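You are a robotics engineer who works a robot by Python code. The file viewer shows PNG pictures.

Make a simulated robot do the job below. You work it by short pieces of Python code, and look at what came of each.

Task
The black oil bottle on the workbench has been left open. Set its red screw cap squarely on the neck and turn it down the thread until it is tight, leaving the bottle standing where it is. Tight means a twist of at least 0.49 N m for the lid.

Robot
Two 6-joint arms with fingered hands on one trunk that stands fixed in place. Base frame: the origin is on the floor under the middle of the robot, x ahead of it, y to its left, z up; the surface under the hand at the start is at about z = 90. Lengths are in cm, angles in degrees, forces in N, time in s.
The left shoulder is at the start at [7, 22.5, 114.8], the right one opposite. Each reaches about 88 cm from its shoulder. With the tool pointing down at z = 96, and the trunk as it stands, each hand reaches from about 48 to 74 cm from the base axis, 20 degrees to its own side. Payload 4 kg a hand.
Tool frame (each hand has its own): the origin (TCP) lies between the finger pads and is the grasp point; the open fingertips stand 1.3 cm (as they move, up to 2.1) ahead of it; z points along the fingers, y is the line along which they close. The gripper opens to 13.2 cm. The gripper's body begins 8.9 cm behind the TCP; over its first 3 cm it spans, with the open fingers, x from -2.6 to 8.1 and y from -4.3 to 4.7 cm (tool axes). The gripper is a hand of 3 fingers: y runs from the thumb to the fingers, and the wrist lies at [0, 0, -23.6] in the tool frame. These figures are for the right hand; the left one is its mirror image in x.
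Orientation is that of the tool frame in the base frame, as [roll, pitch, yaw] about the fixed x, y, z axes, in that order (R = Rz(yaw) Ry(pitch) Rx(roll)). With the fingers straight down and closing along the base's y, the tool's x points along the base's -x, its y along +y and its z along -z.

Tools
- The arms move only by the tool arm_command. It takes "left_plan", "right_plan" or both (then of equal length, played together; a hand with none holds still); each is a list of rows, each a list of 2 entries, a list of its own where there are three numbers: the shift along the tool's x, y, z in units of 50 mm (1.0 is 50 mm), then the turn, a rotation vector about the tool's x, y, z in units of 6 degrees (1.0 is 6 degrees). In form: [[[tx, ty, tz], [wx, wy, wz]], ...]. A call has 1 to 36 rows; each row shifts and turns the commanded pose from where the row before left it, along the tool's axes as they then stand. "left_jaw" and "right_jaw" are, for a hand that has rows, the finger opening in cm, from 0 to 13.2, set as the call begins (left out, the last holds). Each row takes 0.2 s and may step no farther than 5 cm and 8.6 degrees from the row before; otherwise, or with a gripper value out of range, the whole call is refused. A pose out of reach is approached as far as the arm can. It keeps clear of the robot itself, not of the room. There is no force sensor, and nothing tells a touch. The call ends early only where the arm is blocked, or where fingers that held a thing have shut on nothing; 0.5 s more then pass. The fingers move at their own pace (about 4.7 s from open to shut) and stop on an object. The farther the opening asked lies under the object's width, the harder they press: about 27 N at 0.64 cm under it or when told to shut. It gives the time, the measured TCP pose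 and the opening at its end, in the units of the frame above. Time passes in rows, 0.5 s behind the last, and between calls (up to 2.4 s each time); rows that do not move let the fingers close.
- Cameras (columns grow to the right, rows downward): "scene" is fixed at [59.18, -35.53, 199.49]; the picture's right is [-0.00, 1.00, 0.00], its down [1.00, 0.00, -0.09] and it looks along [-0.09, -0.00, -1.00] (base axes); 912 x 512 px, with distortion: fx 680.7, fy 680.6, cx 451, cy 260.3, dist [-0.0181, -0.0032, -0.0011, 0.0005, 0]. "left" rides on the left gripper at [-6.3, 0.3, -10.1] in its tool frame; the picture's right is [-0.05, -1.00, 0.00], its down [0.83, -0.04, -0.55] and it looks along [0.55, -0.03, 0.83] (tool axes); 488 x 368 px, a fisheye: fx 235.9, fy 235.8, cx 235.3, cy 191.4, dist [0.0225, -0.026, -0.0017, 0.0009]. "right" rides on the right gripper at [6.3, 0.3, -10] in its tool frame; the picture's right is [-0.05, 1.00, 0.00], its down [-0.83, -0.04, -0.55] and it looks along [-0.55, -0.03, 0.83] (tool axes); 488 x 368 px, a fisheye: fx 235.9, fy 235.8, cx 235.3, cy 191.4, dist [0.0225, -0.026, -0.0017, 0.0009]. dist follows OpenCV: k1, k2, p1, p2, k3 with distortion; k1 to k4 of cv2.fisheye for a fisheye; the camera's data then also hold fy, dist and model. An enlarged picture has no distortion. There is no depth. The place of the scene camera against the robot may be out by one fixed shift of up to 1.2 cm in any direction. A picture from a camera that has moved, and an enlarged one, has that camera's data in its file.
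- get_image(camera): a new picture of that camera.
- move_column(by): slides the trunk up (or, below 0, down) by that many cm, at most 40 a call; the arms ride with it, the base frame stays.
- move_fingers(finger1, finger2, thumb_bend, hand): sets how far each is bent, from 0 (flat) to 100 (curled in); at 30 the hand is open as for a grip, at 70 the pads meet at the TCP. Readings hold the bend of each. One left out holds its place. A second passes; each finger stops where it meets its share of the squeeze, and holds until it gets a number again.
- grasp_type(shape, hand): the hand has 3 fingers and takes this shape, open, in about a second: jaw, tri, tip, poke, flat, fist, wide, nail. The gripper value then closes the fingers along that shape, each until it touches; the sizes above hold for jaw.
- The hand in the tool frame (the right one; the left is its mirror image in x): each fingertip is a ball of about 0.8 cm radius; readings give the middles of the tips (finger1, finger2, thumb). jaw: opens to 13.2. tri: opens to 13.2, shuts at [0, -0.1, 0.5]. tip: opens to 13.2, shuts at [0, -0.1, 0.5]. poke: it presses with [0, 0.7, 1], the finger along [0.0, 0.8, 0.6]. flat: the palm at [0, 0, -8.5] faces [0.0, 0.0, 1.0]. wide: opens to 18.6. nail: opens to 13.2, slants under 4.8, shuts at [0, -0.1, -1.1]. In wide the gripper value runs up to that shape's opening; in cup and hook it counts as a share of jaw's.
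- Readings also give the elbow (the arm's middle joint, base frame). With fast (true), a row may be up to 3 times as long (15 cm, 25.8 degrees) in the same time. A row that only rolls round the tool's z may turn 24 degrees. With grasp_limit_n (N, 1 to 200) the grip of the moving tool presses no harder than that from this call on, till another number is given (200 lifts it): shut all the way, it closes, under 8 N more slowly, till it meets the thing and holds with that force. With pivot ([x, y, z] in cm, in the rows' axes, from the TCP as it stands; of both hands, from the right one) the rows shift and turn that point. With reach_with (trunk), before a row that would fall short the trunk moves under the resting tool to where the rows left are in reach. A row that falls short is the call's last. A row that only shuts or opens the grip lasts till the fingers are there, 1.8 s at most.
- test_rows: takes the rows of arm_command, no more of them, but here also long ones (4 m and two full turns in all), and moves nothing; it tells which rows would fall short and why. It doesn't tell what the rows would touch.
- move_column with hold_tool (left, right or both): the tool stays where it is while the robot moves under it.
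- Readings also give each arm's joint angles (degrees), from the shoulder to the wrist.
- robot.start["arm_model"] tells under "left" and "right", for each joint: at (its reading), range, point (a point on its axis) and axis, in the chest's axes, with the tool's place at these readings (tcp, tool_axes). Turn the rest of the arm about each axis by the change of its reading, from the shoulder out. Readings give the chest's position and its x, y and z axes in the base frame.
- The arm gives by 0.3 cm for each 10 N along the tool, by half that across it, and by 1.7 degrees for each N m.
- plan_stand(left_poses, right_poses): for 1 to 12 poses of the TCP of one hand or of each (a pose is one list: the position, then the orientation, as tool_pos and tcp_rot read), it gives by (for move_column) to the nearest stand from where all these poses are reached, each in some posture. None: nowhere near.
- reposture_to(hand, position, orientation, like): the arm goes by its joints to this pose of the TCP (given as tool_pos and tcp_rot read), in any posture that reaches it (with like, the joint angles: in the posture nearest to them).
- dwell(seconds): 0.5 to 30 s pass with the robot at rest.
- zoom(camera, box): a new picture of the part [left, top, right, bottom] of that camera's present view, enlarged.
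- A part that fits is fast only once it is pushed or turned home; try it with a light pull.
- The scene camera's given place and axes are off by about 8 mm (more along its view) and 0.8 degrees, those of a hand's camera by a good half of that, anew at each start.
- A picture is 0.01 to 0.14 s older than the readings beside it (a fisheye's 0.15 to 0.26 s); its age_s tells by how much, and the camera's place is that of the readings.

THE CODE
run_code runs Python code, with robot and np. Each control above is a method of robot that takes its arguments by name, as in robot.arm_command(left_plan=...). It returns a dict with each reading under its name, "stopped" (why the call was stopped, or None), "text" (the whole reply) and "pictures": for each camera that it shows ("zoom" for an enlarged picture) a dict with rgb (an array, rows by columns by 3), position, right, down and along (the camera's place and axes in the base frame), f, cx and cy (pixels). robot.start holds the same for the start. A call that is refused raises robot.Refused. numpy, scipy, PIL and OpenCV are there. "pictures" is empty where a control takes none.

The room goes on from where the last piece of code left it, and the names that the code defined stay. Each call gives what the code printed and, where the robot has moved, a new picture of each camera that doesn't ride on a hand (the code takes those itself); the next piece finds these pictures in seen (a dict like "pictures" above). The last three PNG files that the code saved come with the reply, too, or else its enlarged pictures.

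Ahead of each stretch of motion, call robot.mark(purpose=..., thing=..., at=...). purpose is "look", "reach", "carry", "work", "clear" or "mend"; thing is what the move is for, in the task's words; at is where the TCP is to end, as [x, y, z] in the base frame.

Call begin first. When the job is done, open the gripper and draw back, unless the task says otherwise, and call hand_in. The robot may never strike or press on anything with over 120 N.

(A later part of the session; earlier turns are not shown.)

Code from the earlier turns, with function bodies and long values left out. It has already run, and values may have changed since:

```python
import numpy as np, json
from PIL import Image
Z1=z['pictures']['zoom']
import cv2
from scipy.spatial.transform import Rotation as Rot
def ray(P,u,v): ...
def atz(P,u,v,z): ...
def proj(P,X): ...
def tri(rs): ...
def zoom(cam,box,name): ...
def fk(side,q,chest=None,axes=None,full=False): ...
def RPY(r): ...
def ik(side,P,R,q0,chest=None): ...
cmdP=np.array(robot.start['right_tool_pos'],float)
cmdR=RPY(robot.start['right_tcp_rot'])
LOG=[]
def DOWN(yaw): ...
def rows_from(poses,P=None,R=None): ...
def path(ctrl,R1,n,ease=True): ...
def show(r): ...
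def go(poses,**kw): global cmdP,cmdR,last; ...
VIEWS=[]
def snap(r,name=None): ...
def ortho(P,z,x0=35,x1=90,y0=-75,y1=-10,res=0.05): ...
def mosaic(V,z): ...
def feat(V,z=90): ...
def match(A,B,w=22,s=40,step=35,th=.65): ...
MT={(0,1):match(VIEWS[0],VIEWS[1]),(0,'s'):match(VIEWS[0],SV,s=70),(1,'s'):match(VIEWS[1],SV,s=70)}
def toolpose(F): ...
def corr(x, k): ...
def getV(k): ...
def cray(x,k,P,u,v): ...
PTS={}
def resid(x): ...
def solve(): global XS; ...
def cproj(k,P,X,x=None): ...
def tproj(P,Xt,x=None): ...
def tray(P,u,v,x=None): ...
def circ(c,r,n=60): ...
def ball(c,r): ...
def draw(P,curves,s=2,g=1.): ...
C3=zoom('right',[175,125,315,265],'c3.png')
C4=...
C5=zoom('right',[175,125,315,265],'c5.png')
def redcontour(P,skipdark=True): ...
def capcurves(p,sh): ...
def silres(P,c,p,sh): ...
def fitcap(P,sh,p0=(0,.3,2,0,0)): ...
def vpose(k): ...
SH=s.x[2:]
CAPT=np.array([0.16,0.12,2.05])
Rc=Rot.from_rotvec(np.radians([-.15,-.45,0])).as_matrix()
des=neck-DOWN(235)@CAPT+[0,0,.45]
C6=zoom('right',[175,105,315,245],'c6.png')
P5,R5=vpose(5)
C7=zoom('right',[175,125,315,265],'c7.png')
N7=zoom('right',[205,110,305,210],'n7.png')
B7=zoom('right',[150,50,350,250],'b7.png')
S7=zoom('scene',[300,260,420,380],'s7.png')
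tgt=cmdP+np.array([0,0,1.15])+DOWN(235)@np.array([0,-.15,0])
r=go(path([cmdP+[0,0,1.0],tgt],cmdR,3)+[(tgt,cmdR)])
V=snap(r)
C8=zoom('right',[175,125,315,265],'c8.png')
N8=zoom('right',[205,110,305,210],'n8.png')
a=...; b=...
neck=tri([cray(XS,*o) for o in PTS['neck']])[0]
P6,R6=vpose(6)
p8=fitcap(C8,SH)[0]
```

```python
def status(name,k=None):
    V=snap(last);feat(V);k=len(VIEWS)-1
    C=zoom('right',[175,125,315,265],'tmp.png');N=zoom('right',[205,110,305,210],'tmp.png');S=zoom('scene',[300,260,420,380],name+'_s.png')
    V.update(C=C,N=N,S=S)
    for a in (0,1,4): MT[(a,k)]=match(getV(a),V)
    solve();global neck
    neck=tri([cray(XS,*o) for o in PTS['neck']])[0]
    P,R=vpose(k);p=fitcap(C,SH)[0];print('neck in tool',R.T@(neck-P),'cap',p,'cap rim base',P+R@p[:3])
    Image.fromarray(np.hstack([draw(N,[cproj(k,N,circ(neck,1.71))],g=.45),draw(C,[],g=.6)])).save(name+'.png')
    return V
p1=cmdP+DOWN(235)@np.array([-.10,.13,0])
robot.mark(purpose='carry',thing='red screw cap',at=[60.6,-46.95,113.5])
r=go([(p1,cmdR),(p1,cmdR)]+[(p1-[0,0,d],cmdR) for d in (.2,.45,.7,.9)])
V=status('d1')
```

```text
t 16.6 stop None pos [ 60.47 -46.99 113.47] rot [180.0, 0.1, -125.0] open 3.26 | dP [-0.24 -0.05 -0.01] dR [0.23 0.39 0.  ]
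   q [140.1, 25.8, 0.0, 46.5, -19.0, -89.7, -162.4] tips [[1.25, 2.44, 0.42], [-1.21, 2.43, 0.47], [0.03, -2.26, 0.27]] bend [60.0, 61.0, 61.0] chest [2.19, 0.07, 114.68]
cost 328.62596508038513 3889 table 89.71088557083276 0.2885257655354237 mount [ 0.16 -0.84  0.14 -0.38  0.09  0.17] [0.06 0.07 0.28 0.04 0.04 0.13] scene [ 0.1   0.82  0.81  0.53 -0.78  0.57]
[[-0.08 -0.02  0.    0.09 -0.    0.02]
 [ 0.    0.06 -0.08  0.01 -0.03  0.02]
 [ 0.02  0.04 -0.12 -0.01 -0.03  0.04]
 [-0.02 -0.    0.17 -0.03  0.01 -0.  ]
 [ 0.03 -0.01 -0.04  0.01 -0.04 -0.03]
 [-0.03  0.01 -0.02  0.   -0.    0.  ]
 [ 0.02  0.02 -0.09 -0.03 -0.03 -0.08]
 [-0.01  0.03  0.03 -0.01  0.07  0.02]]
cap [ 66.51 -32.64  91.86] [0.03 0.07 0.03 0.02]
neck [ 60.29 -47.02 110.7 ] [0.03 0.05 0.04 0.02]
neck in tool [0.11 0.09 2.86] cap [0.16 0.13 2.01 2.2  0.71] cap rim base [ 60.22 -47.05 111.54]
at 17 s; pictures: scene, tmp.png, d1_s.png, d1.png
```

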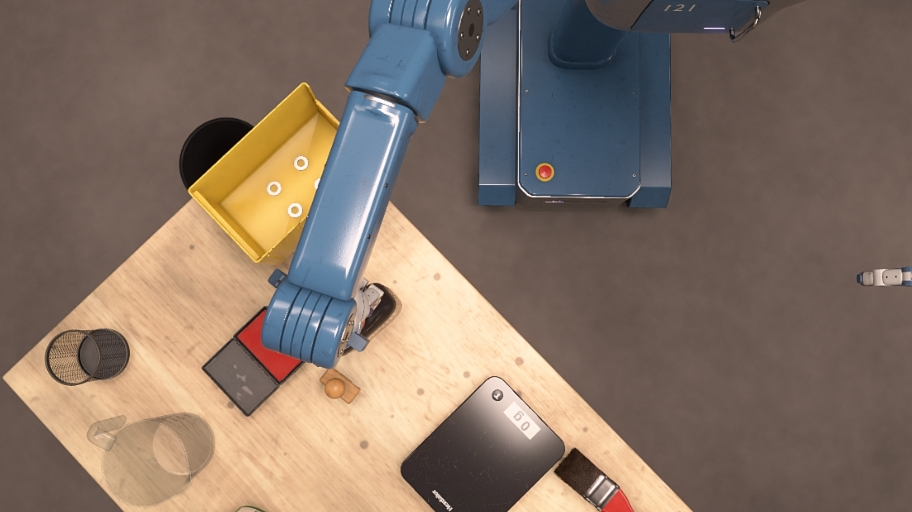

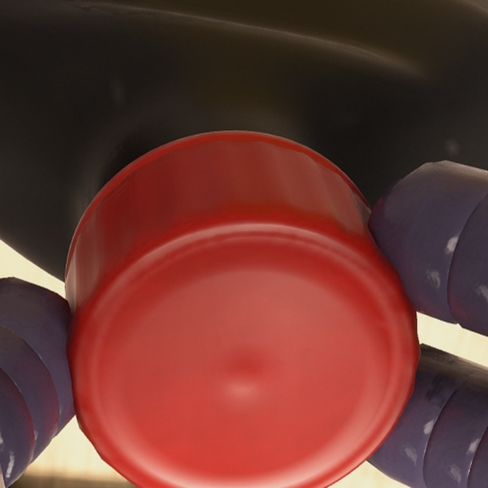

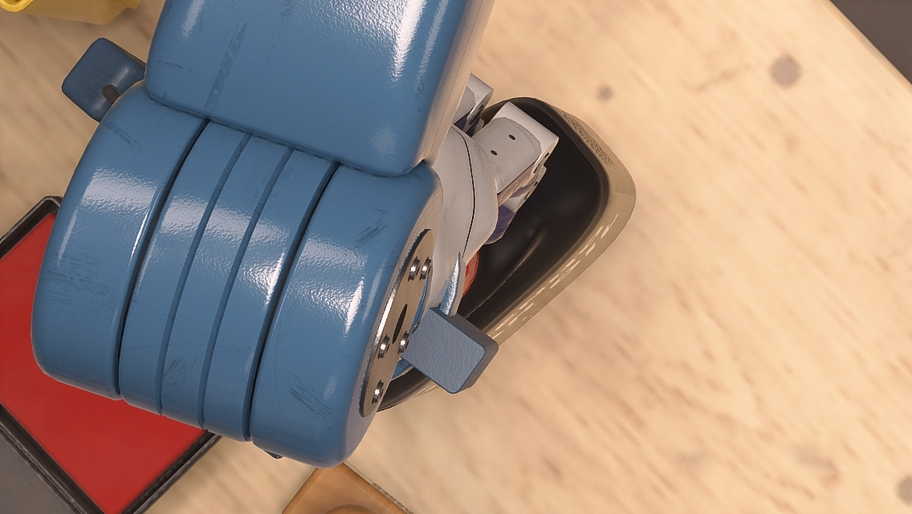

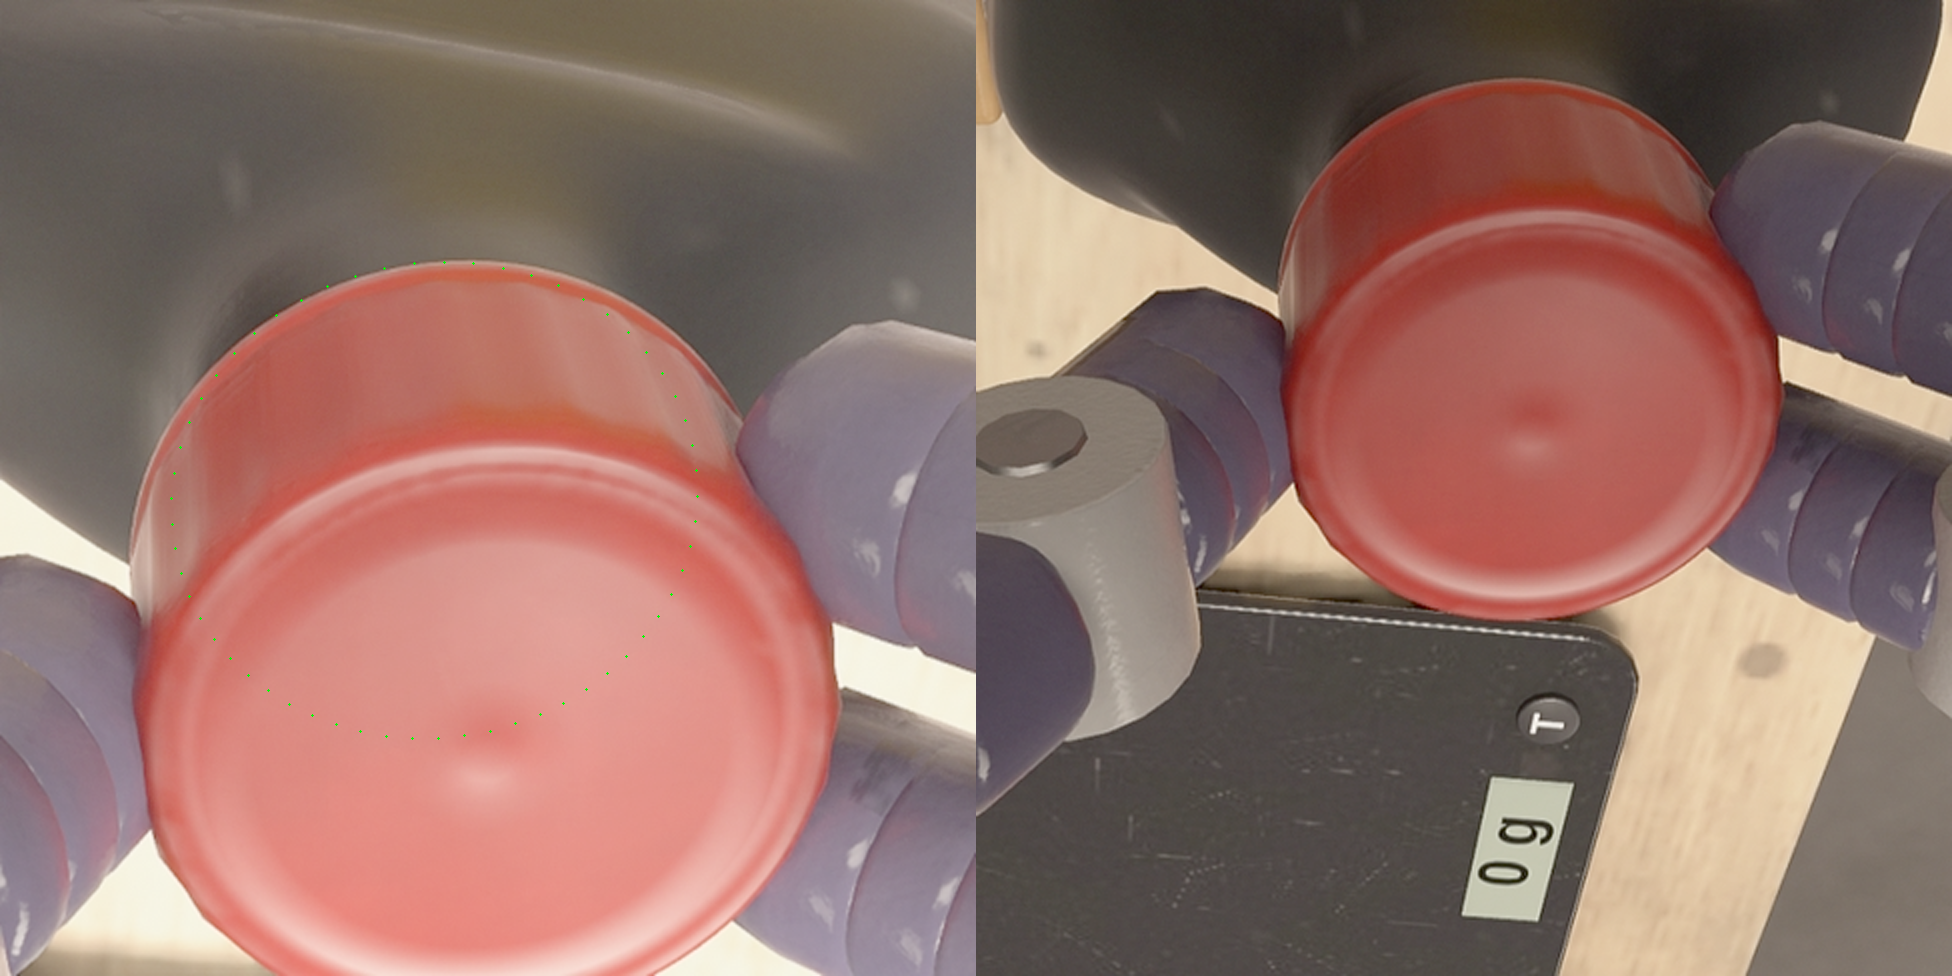

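```python
p1=cmdP+np.array([.05,0,0])
robot.mark(purpose='carry',thing='red screw cap',at=[60.5,-47.0,113.0])
r=go([(p1-[0,0,d],cmdR) for d in (.18,.36,.5)])
V=status('d2')
```

```text
t 17.5 stop None pos [ 60.6  -46.89 113.05] rot [180.0, 0.1, -125.0] open 3.26 | dP [-0.16  0.05  0.07] dR [0.23 0.39 0.  ]
   q [140.1, 25.8, 0.0, 47.3, -19.1, -88.9, -162.2] tips [[1.25, 2.44, 0.42], [-1.21, 2.43, 0.47], [0.03, -2.26, 0.27]] bend [60.0, 61.0, 61.0] chest [2.21, 0.05, 114.68]
cost 394.3483701946417 4742 table 89.71135911541761 0.288403738482679 mount [ 0.14 -0.85  0.13 -0.4   0.08  0.18] [0.06 0.07 0.28 0.04 0.04 0.12] scene [ 0.12  0.79  0.79  0.55 -0.78  0.58]
[[-0.08 -0.02 -0.02  0.09  0.    0.04]
 [-0.    0.06 -0.09  0.01 -0.03  0.04]
 [ 0.02  0.04 -0.13 -0.02 -0.02  0.06]
 [-0.02 -0.    0.16 -0.03  0.01  0.01]
 [ 0.04 -0.02 -0.05  0.   -0.04 -0.01]
 [-0.03  0.01 -0.02 -0.    0.    0.  ]
 [ 0.03  0.02 -0.1  -0.04 -0.04 -0.06]
 [-0.    0.02  0.01 -0.01  0.06  0.04]
 [-0.01  0.04  0.11  0.04  0.01 -0.13]]
cap [ 66.52 -32.63  91.86] [0.03 0.07 0.03 0.02]
neck [ 60.31 -47.02 110.69] [0.02 0.05 0.04 0.02]
neck in tool [0.23 0.13 2.48] cap [0.15 0.13 2.01 2.05 0.86] cap rim base [ 60.36 -46.95 111.16]
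at 17 s; pictures: scene, tmp.png, d2_s.png, d2.png
```

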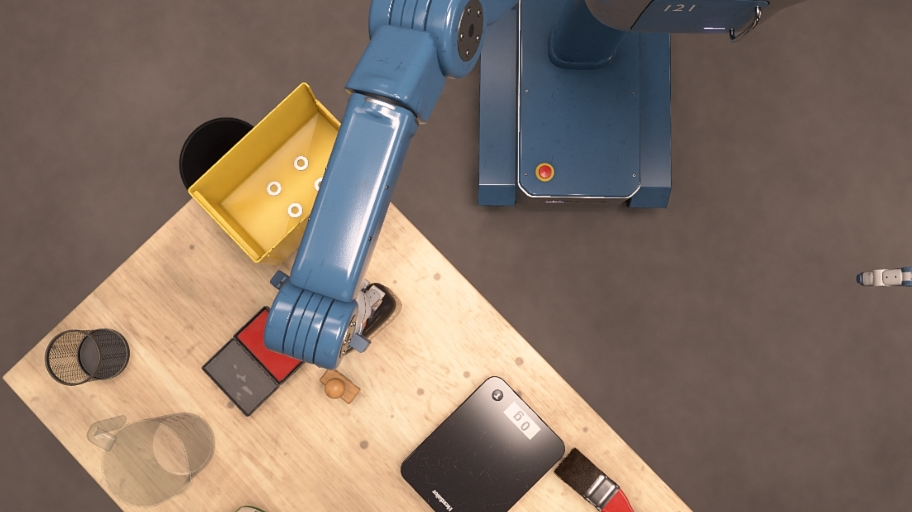

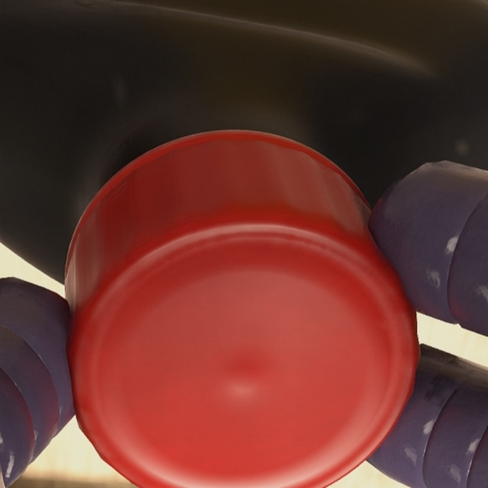

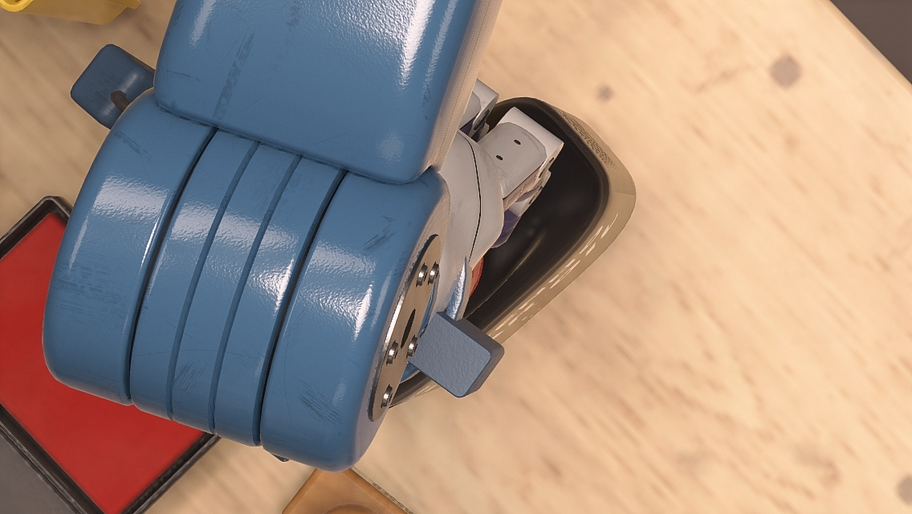

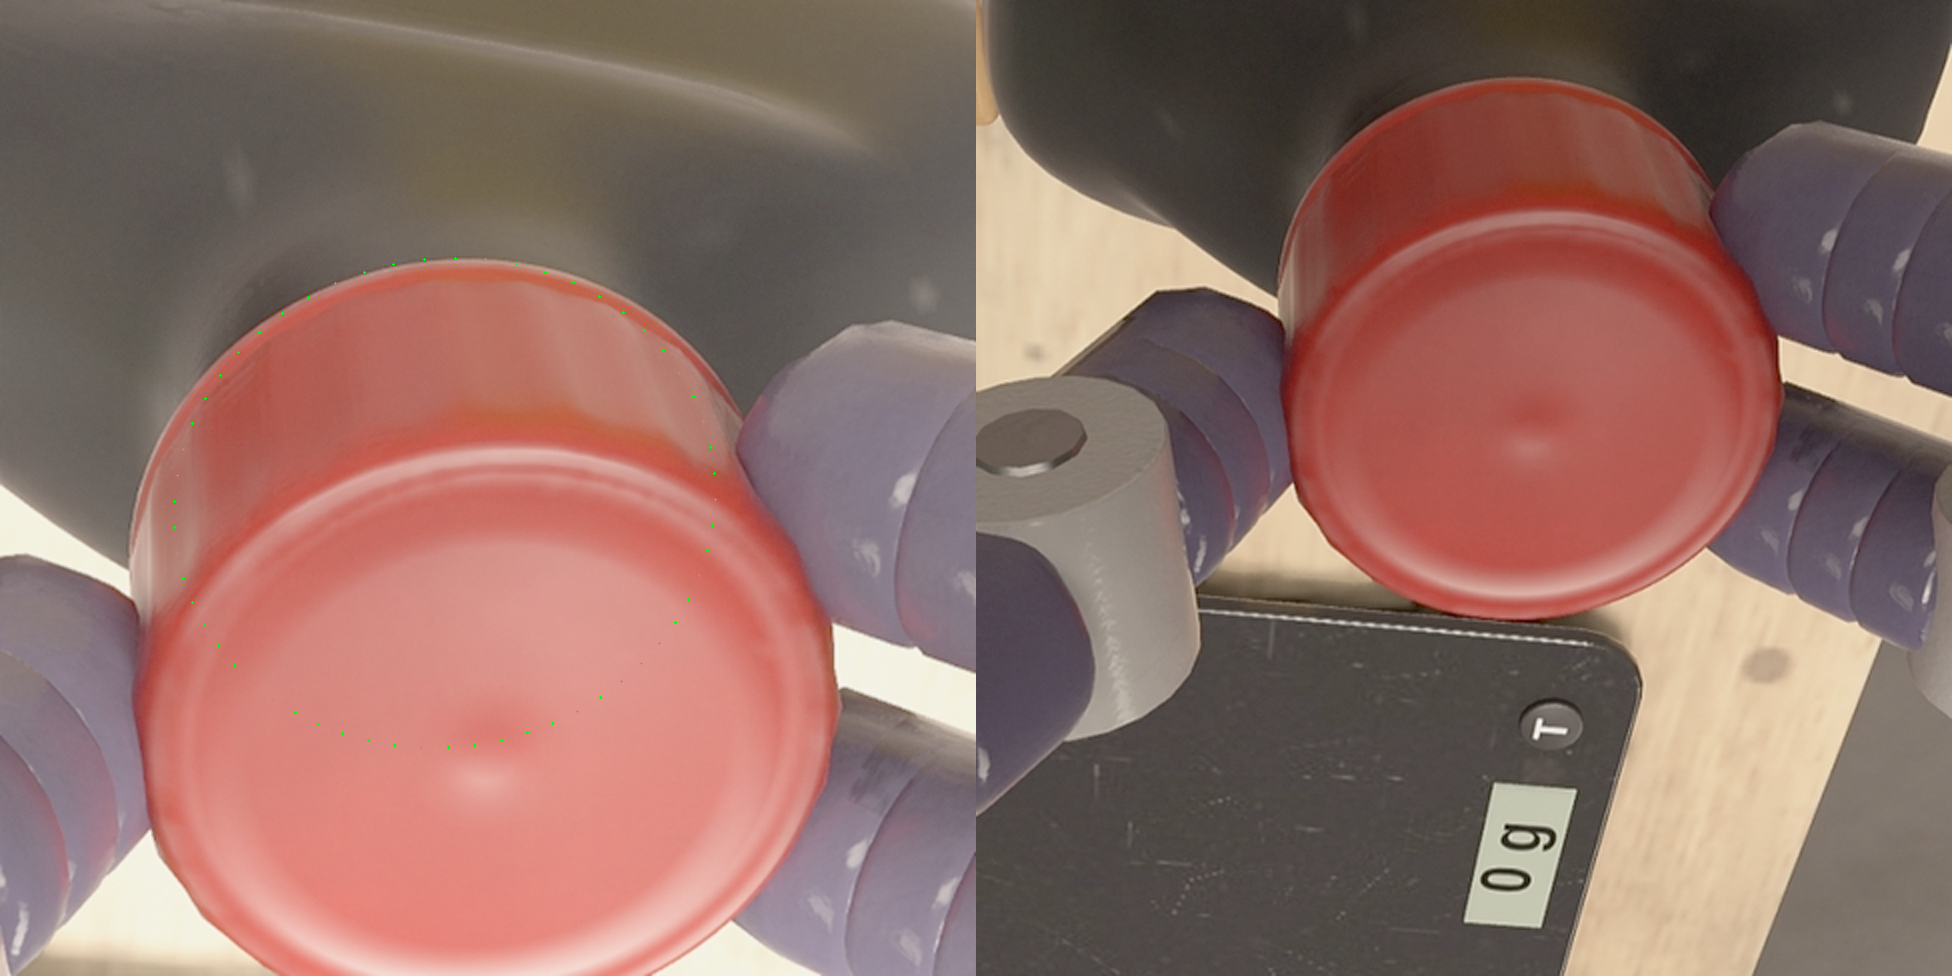

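```python
p1=cmdP+np.array([-.03,-.07,0])
robot.mark(purpose='carry',thing='red screw cap',at=[60.5,-47.0,112.8])
r=go([(p1-[0,0,d],cmdR) for d in (.2,.4,.55)])
V=status('d3')
```

```text
t 18.4 stop None pos [ 60.56 -46.96 112.61] rot [179.8, 0.0, -125.0] open 3.23 | dP [-0.17  0.05  0.18] dR [0.26 0.61 0.  ]
   q [139.7, 26.1, 0.0, 47.5, -19.1, -88.4, -162.3] tips [[1.25, 2.44, 0.42], [-1.21, 2.43, 0.47], [0.03, -2.26, 0.27]] bend [61.0, 61.0, 61.0] chest [2.15, 0.11, 114.68]
cost 462.45040599521315 5585 table 89.72390675734295 0.2882929745875095 mount [ 0.14 -0.85  0.13 -0.39  0.08  0.18] [0.06 0.06 0.28 0.03 0.03 0.12] scene [ 0.1   0.77  0.79  0.56 -0.79  0.58]
[[-0.08 -0.01 -0.02  0.09  0.    0.05]
 [-0.    0.06 -0.09  0.01 -0.03  0.05]
 [ 0.02  0.04 -0.13 -0.02 -0.02  0.06]
 [-0.02 -0.    0.17 -0.03  0.01  0.01]
 [ 0.04 -0.03 -0.05  0.   -0.04 -0.  ]
 [-0.03  0.01 -0.02  0.    0.   -0.  ]
 [ 0.03  0.02 -0.1  -0.04 -0.03 -0.06]
 [-0.01  0.02  0.01 -0.01  0.06  0.05]
 [-0.02  0.04  0.12  0.04  0.02 -0.12]
 [ 0.06  0.04 -0.05 -0.01 -0.   -0.06]]
cap [ 66.52 -32.64  91.87] [0.03 0.07 0.03 0.02]
neck [ 60.31 -47.03 110.7 ] [0.02 0.05 0.04 0.02]
neck in tool [0.12 0.13 1.88] cap [0.12 0.12 2.01 0.88 0.01] cap rim base [ 60.31 -47.04 110.58]
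at 18 s; pictures: scene, tmp.png, d3_s.png, d3.png
```

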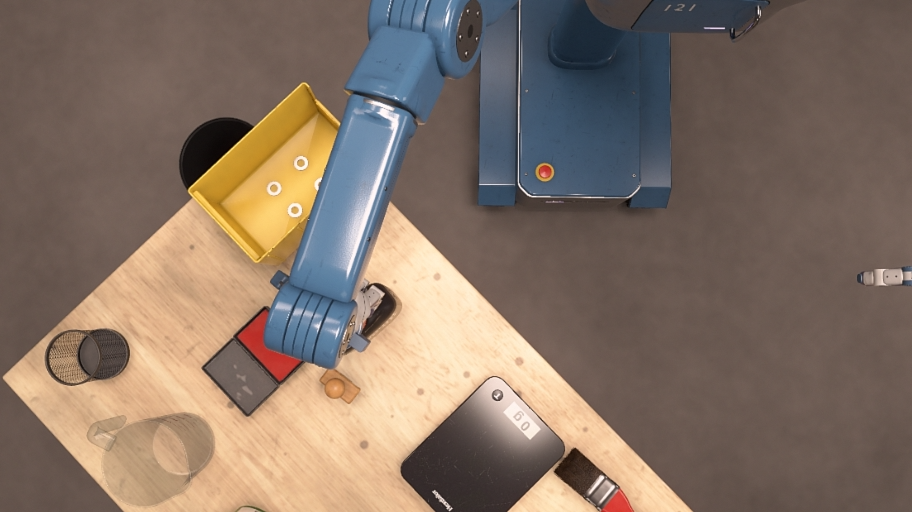

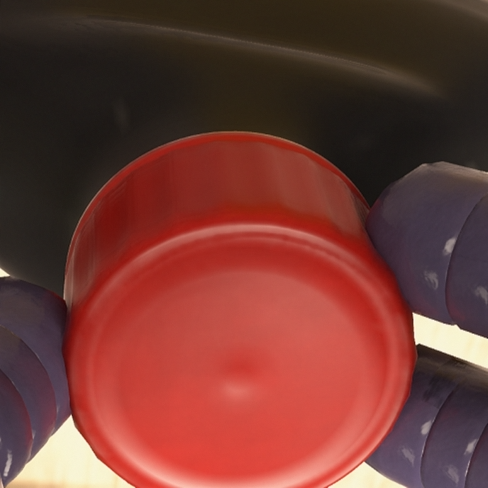

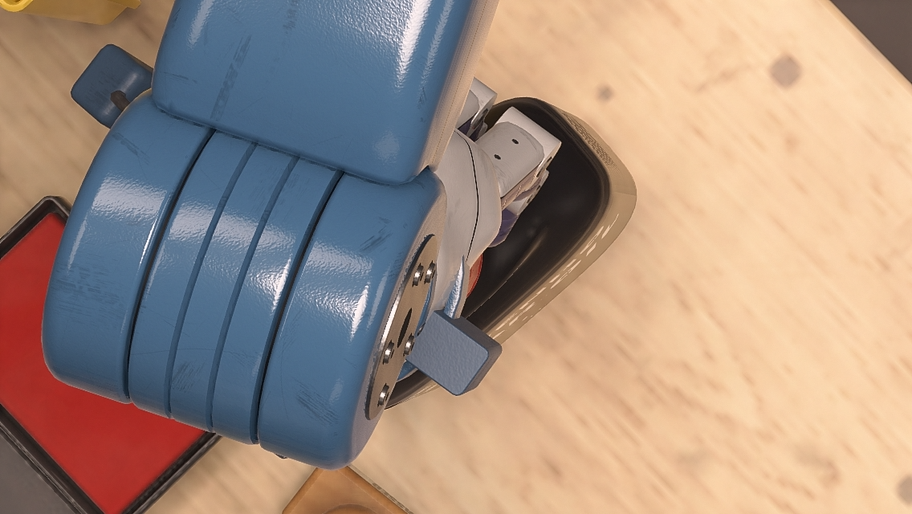

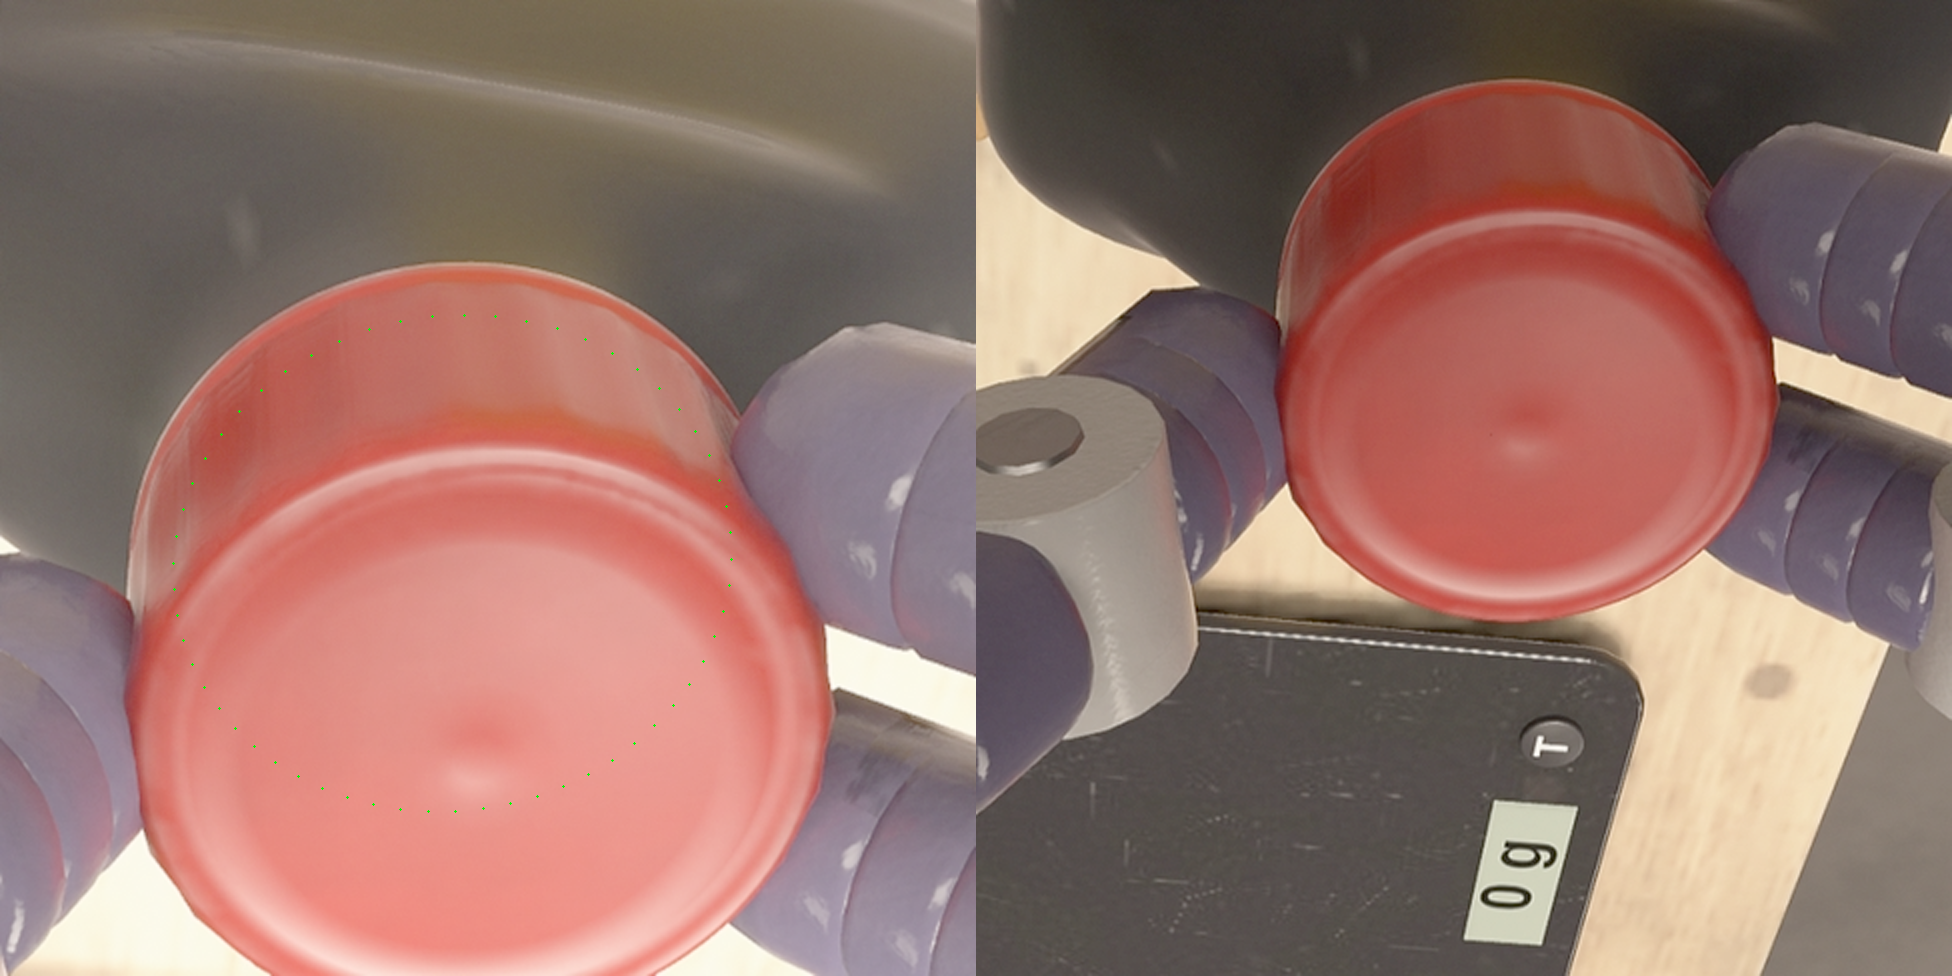

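```python
for c,_,rr in LOG: print(c[2],rr['right_tool_pos'][2],rr['chest axes'][2])
AX=np.array([.08,.12,0])
def screw(deg,dz,dxy=(0,0),step=8.4,zrows=None):
    n=int(np.ceil(abs(deg)/step));c=cmdP+cmdR@AX;out=[]
    for i in range(1,n+1):
        R=cmdR@Rot.from_euler('z',deg*i/n,degrees=True).as_matrix();s=min(1,i/(zrows or n))
        out.append((c+np.array([dxy[0],dxy[1],-dz])*s-R@AX,R))
    return out
robot.mark(purpose='work',thing='red screw cap',at=[60.4,-47.0,112.4])
r=go(screw(125,.4));print(r['chest axes'][2])
V=status('t1')
```

```text
121.0 120.94 [0.019, 0.0, 0.9998]
98.0 97.95 [0.0191, 0.0, 0.9998]
91.9 91.95 [0.0194, -0.0001, 0.9998]
91.9 91.99 [0.0192, 0.0, 0.9998]
115.4 115.32 [0.0193, 0.0, 0.9998]
113.22645790300106 113.91 [0.0177, 0.0014, 0.9998]
114.37645790300107 114.37 [0.019, 0.0002, 0.9998]
113.47645790300106 113.47 [0.0191, 0.0, 0.9998]
112.97645790300106 113.05 [0.0192, -0.0002, 0.9998]
112.42645790300107 112.61 [0.0187, 0.0004, 0.9998]
t 21.9 stop None pos [ 60.34 -47.02 112.33] rot [179.7, 0.2, 110.0] open 3.23 | dP [-0.16  0.1   0.31] dR [0.06 0.1  0.  ]
   q [140.9, 26.5, 0.0, 49.8, -19.9, -86.9, -36.7] tips [[1.25, 2.44, 0.42], [-1.25, 2.34, 0.47], [0.03, -2.26, 0.27]] bend [61.0, 61.0, 61.0] chest [2.15, 0.05, 114.72]
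[0.0181, 0.0009, 0.9998]
cost 547.0543706261573 6292 table 89.75701840924805 0.28414471657514534 mount [ 0.1  -0.89  0.09 -0.44  0.08  0.15] [0.03 0.03 0.28 0.03 0.03 0.11] scene [ 0.24  0.7   0.8   0.6  -0.74  0.59]
[[-0.06  0.01 -0.03  0.06  0.01  0.04]
 [ 0.    0.07 -0.1  -0.02 -0.03  0.03]
 [ 0.01  0.05 -0.13 -0.04 -0.03  0.04]
 [-0.03  0.01  0.17 -0.03  0.01  0.  ]
 [ 0.04 -0.04 -0.06 -0.01 -0.06 -0.02]
 [-0.03  0.01 -0.02  0.    0.    0.  ]
 [ 0.03  0.01 -0.11 -0.05 -0.06 -0.07]
 [-0.    0.01  0.   -0.02  0.04  0.03]
 [-0.02  0.03  0.11  0.03 -0.01 -0.14]
 [ 0.06  0.03 -0.06 -0.02 -0.03 -0.08]
 [-0.05 -0.01  0.08  0.07 -0.21  0.17]]
cap [ 66.56 -32.63  91.9 ] [0.03 0.07 0.03 0.02]
neck [ 60.36 -47.02 110.72] [0.02 0.05 0.04 0.02]
neck in tool [ 0.05 -0.05  1.65] cap [0.1  0.06 1.92 0.96 0.13] cap rim base [ 60.46 -46.94 110.46]
at 22 s; pictures: scene, tmp.png, t1_s.png, t1.png
```

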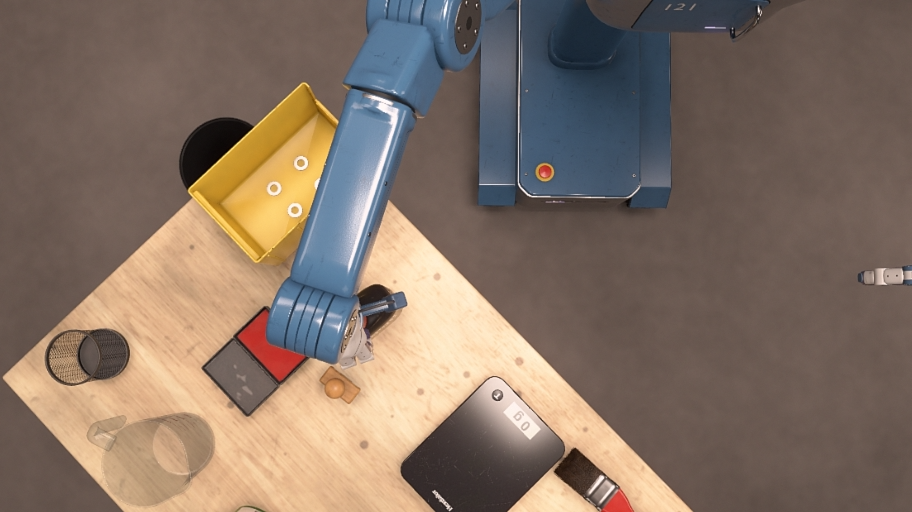

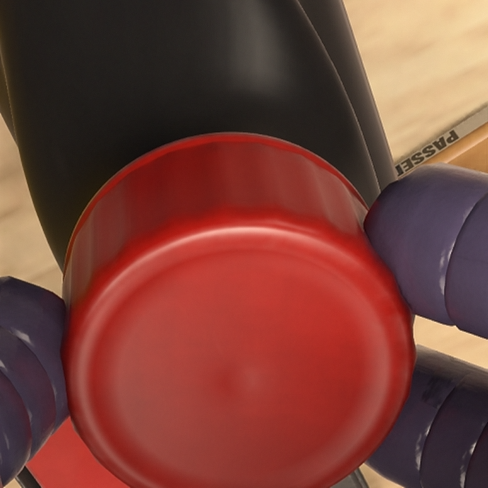

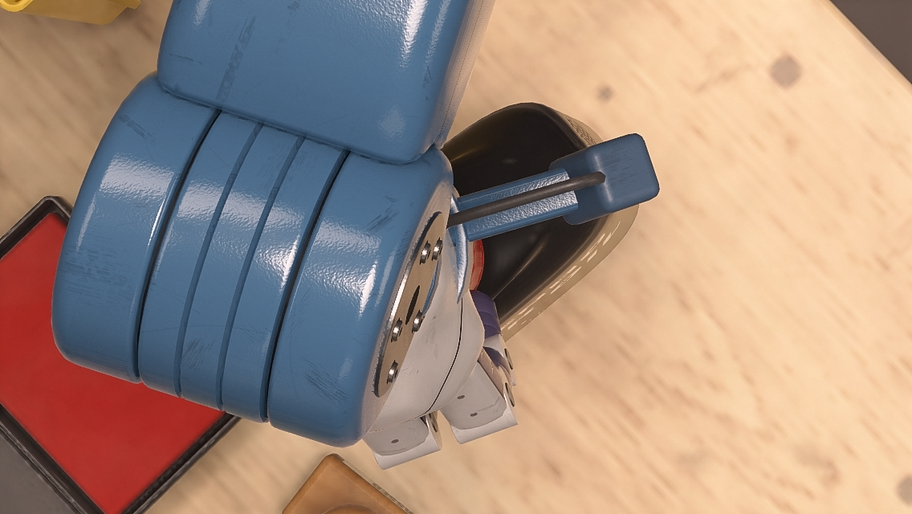

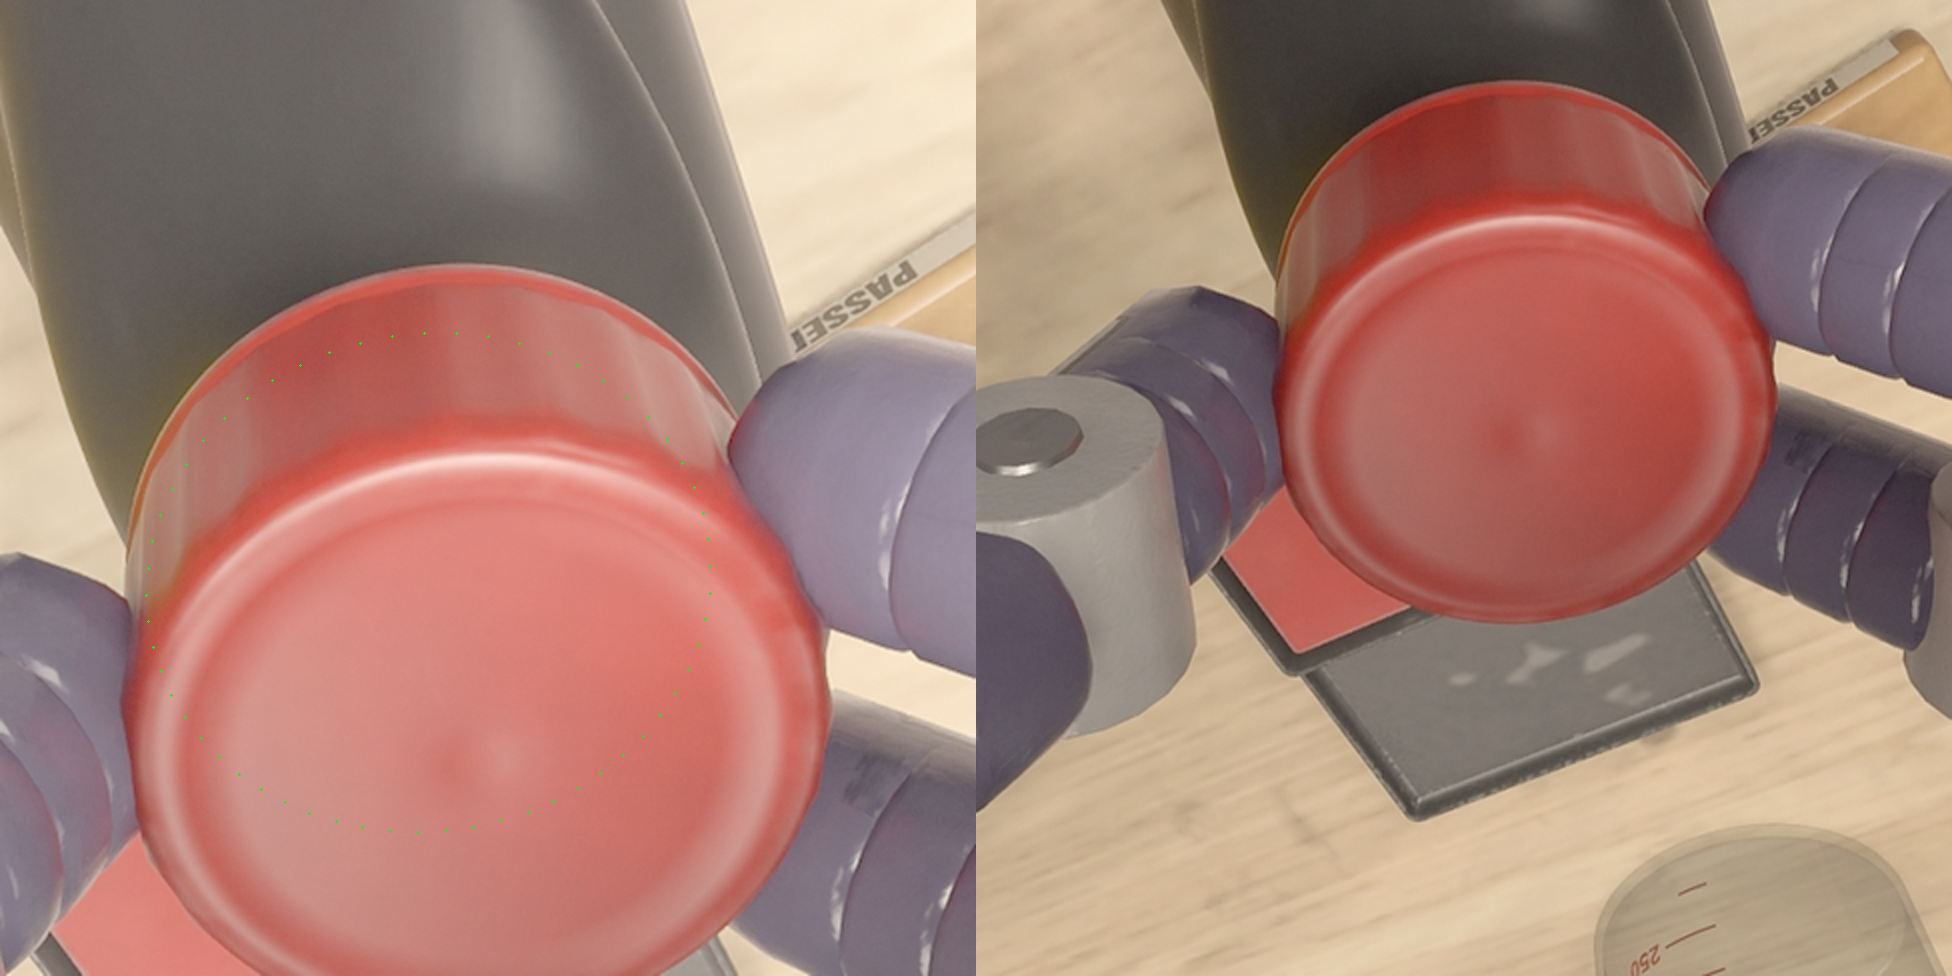

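```python
g=Z1['rgb'].astype(float).mean(2)
cs=cv2.findContours((g<85).astype(np.uint8),cv2.RETR_EXTERNAL,cv2.CHAIN_APPROX_NONE)[0]
BC=[c for c in cs if cv2.pointPolygonTest(c,(440,250),False)>0][0][:,0].astype(float)[::5]
BASE=np.array([[575,116],[600,138],[622,165],[634,188],[636,205],[626,233],[600,262],[560,298],[520,331]],float)
def status2(name):
    V=status(name)
    a=draw(V['S'],[BC,BASE],g=.7)[100:900,500:1400]
    b=draw(V['C'],[],g=.6)[:800,:976]
    c=cv2.resize(V['full']['rgb'],None,fx=2,fy=2,interpolation=cv2.INTER_CUBIC)
    Image.fromarray(c).save(name+'_f.png');Image.fromarray(a).save(name+'_s.png');Image.fromarray(b).save(name+'.png');return V
robot.mark(purpose='work',thing='red screw cap',at=[60.3,-47.0,112.2])
r=go(screw(117,.3,dxy=(-.05,-.05)));print(r['chest axes'][2])
V=status2('t2')
```

```text
t 25.3 stop None pos [ 60.43 -46.81 112.18] rot [179.8, -0.5, -7.1] open 3.25 | dP [-0.04  0.11  0.46] dR [-0.11 -0.02 -0.1 ]
   q [141.2, 26.4, 0.0, 50.6, -20.0, -86.1, 80.7] tips [[1.23, 2.34, 0.42], [-1.25, 2.34, 0.47], [0.03, -2.26, 0.27]] bend [61.0, 61.0, 61.0] chest [2.18, 0.05, 114.72]
[0.0183, 0.0008, 0.9998]
cost 607.7626727616191 6847 table 89.79094112515183 0.2836096929648298 mount [ 0.04 -0.88  0.08 -0.46  0.09  0.12] [0.02 0.03 0.28 0.03 0.03 0.11] scene [ 0.29  0.72  0.8   0.61 -0.73  0.62]
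[[-0.07  0.02 -0.03  0.05 -0.    0.05]
 [-0.    0.07 -0.1  -0.02 -0.05  0.03]
 [ 0.    0.05 -0.12 -0.04 -0.03  0.05]
 [-0.04  0.01  0.18 -0.04  0.01  0.  ]
 [ 0.06 -0.05 -0.06 -0.   -0.09 -0.02]
 [-0.03  0.01 -0.02 -0.    0.   -0.  ]
 [ 0.05 -0.   -0.11 -0.04 -0.08 -0.07]
 [ 0.02  0.    0.01 -0.02  0.01  0.03]
 [ 0.01  0.02  0.11  0.03 -0.03 -0.13]
 [ 0.08  0.02 -0.06 -0.02 -0.05 -0.07]
 [-0.05  0.08  0.09  0.06 -0.2   0.18]
 [-0.11 -0.01 -0.09 -0.14 -0.11 -0.06]]
cap [ 66.59 -32.59  91.93] [0.03 0.07 0.03 0.02]
neck [ 60.4  -46.98 110.75] [0.02 0.05 0.04 0.02]
neck in tool [-0.04 -0.    1.48] cap [0.03 0.08 1.88 1.47 0.44] cap rim base [ 60.47 -47.07 110.35]
at 25 s; pictures: scene, t2_f.png, t2_s.png, t2.png
```

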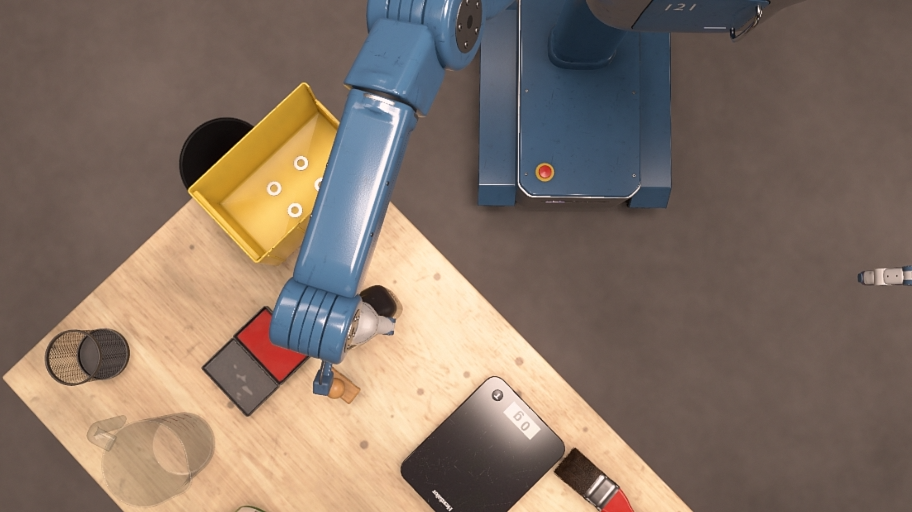

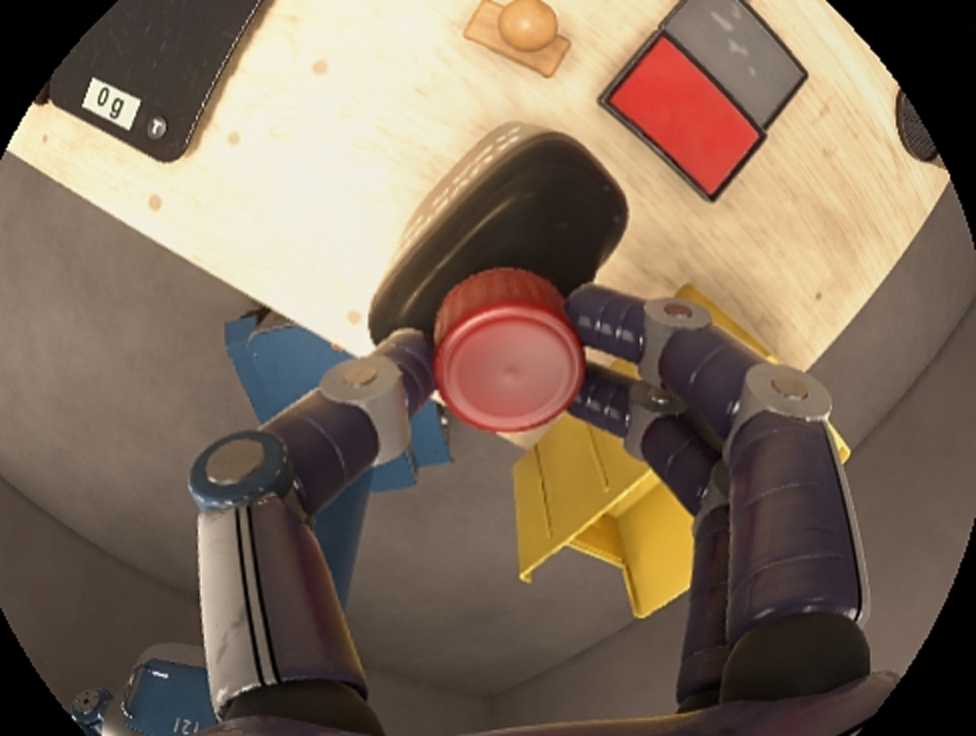

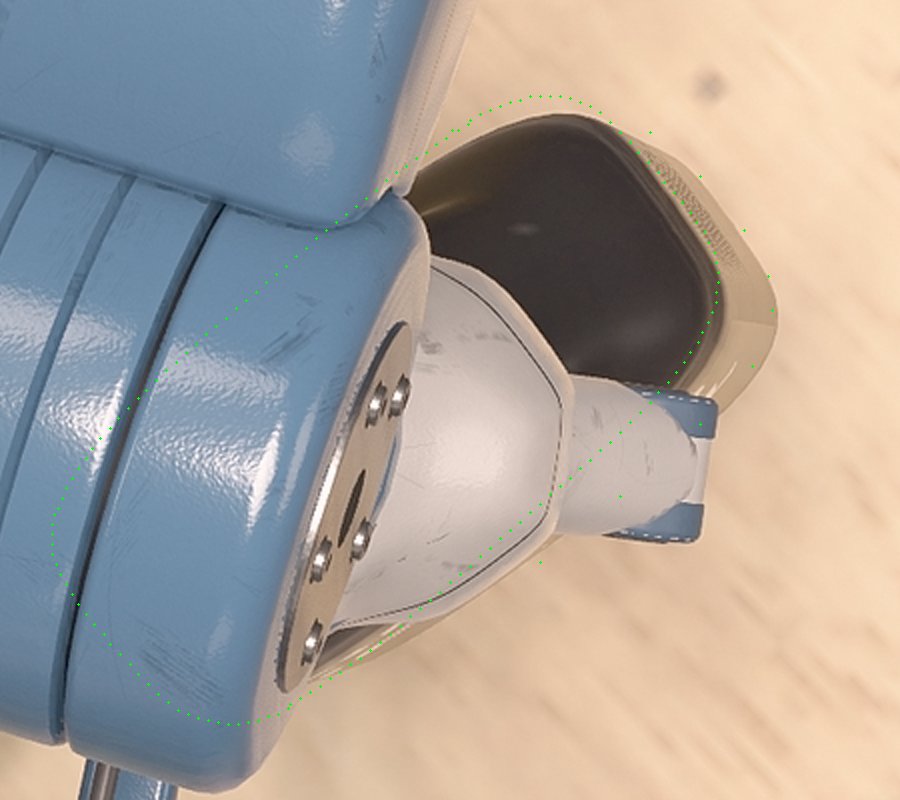

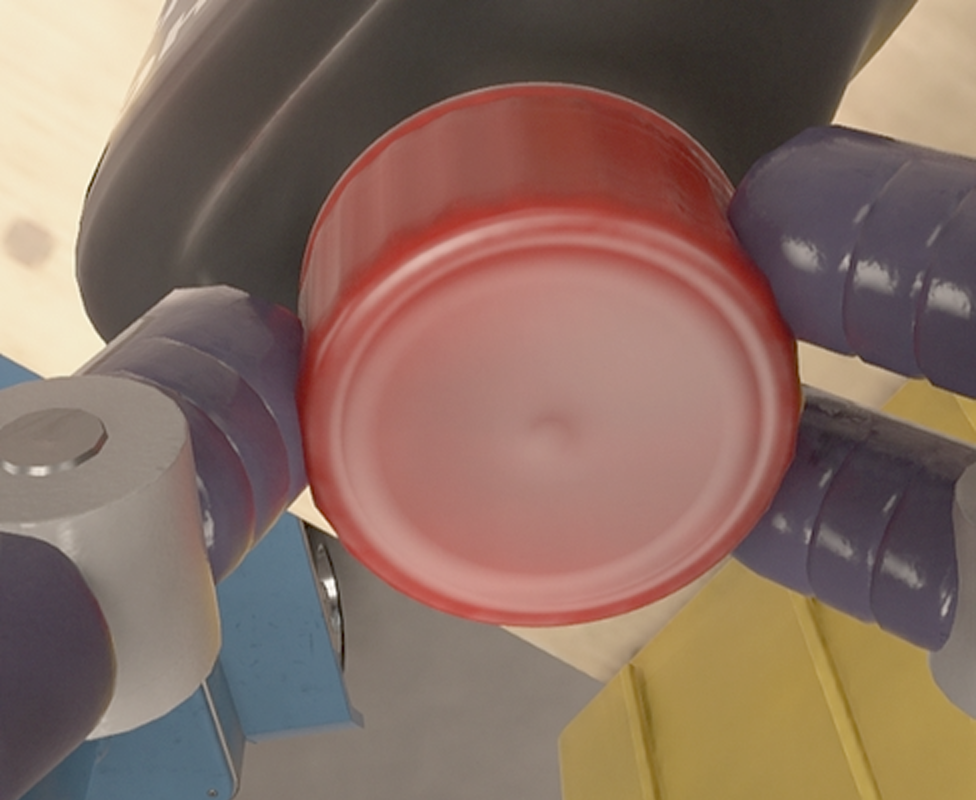

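```python
robot.mark(purpose='work',thing='red screw cap',at=[60.5,-46.9,112.1])
r=go(screw(48,.2));print(r['chest axes'][2])
V=status2('t3')
```

```text
t 26.8 stop None pos [ 60.42 -46.8  112.14] rot [-179.7, -0.5, -54.9] open 3.27 | dP [-0.17  0.12  0.61] dR [-0.09 -0.08  0.1 ]
   q [141.3, 26.4, 0.0, 50.8, -20.0, -85.9, 128.5] tips [[1.23, 2.34, 0.42], [-1.22, 2.27, 0.38], [0.03, -2.26, 0.27]] bend [61.0, 61.0, 61.0] chest [2.14, 0.06, 114.72]
[0.0179, 0.001, 0.9998]
cost 845.028040119942 7310 table 89.82450162376364 0.28326497708445253 mount [ 0.03 -0.88  0.05 -0.46  0.09 -0.02] [0.02 0.02 0.27 0.03 0.03 0.11] scene [ 0.28  0.7   0.81  0.63 -0.74  0.61]
[[-0.08  0.02 -0.03  0.06 -0.01 -0.1 ]
 [-0.    0.06 -0.1  -0.   -0.06 -0.11]
 [ 0.01  0.04 -0.11 -0.03 -0.03 -0.07]
 [-0.04  0.01  0.19 -0.03  0.01 -0.07]
 [ 0.07 -0.05 -0.06  0.   -0.09 -0.16]
 [-0.03  0.01 -0.02 -0.   -0.   -0.  ]
 [ 0.06 -0.   -0.11 -0.04 -0.09 -0.21]
 [ 0.03  0.    0.   -0.01  0.01 -0.11]
 [ 0.02  0.02  0.11  0.04 -0.04 -0.28]
 [ 0.1   0.02 -0.06 -0.01 -0.05 -0.21]
 [-0.06  0.1   0.09  0.08 -0.21  0.04]
 [-0.09  0.02 -0.09 -0.14 -0.13 -0.2 ]
 [-0.06 -0.02 -0.02  0.   -0.05  1.48]]
cap [ 66.61 -32.57  91.97] [0.03 0.07 0.03 0.02]
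neck [ 60.41 -46.96 110.78] [0.01 0.05 0.04 0.02]
neck in tool [ 0.12 -0.09  1.43] cap [-0.03  0.11  1.85 -0.32 -1.45] cap rim base [ 60.17 -46.96 110.36]
at 27 s; pictures: scene, t3_f.png, t3_s.png, t3.png
```

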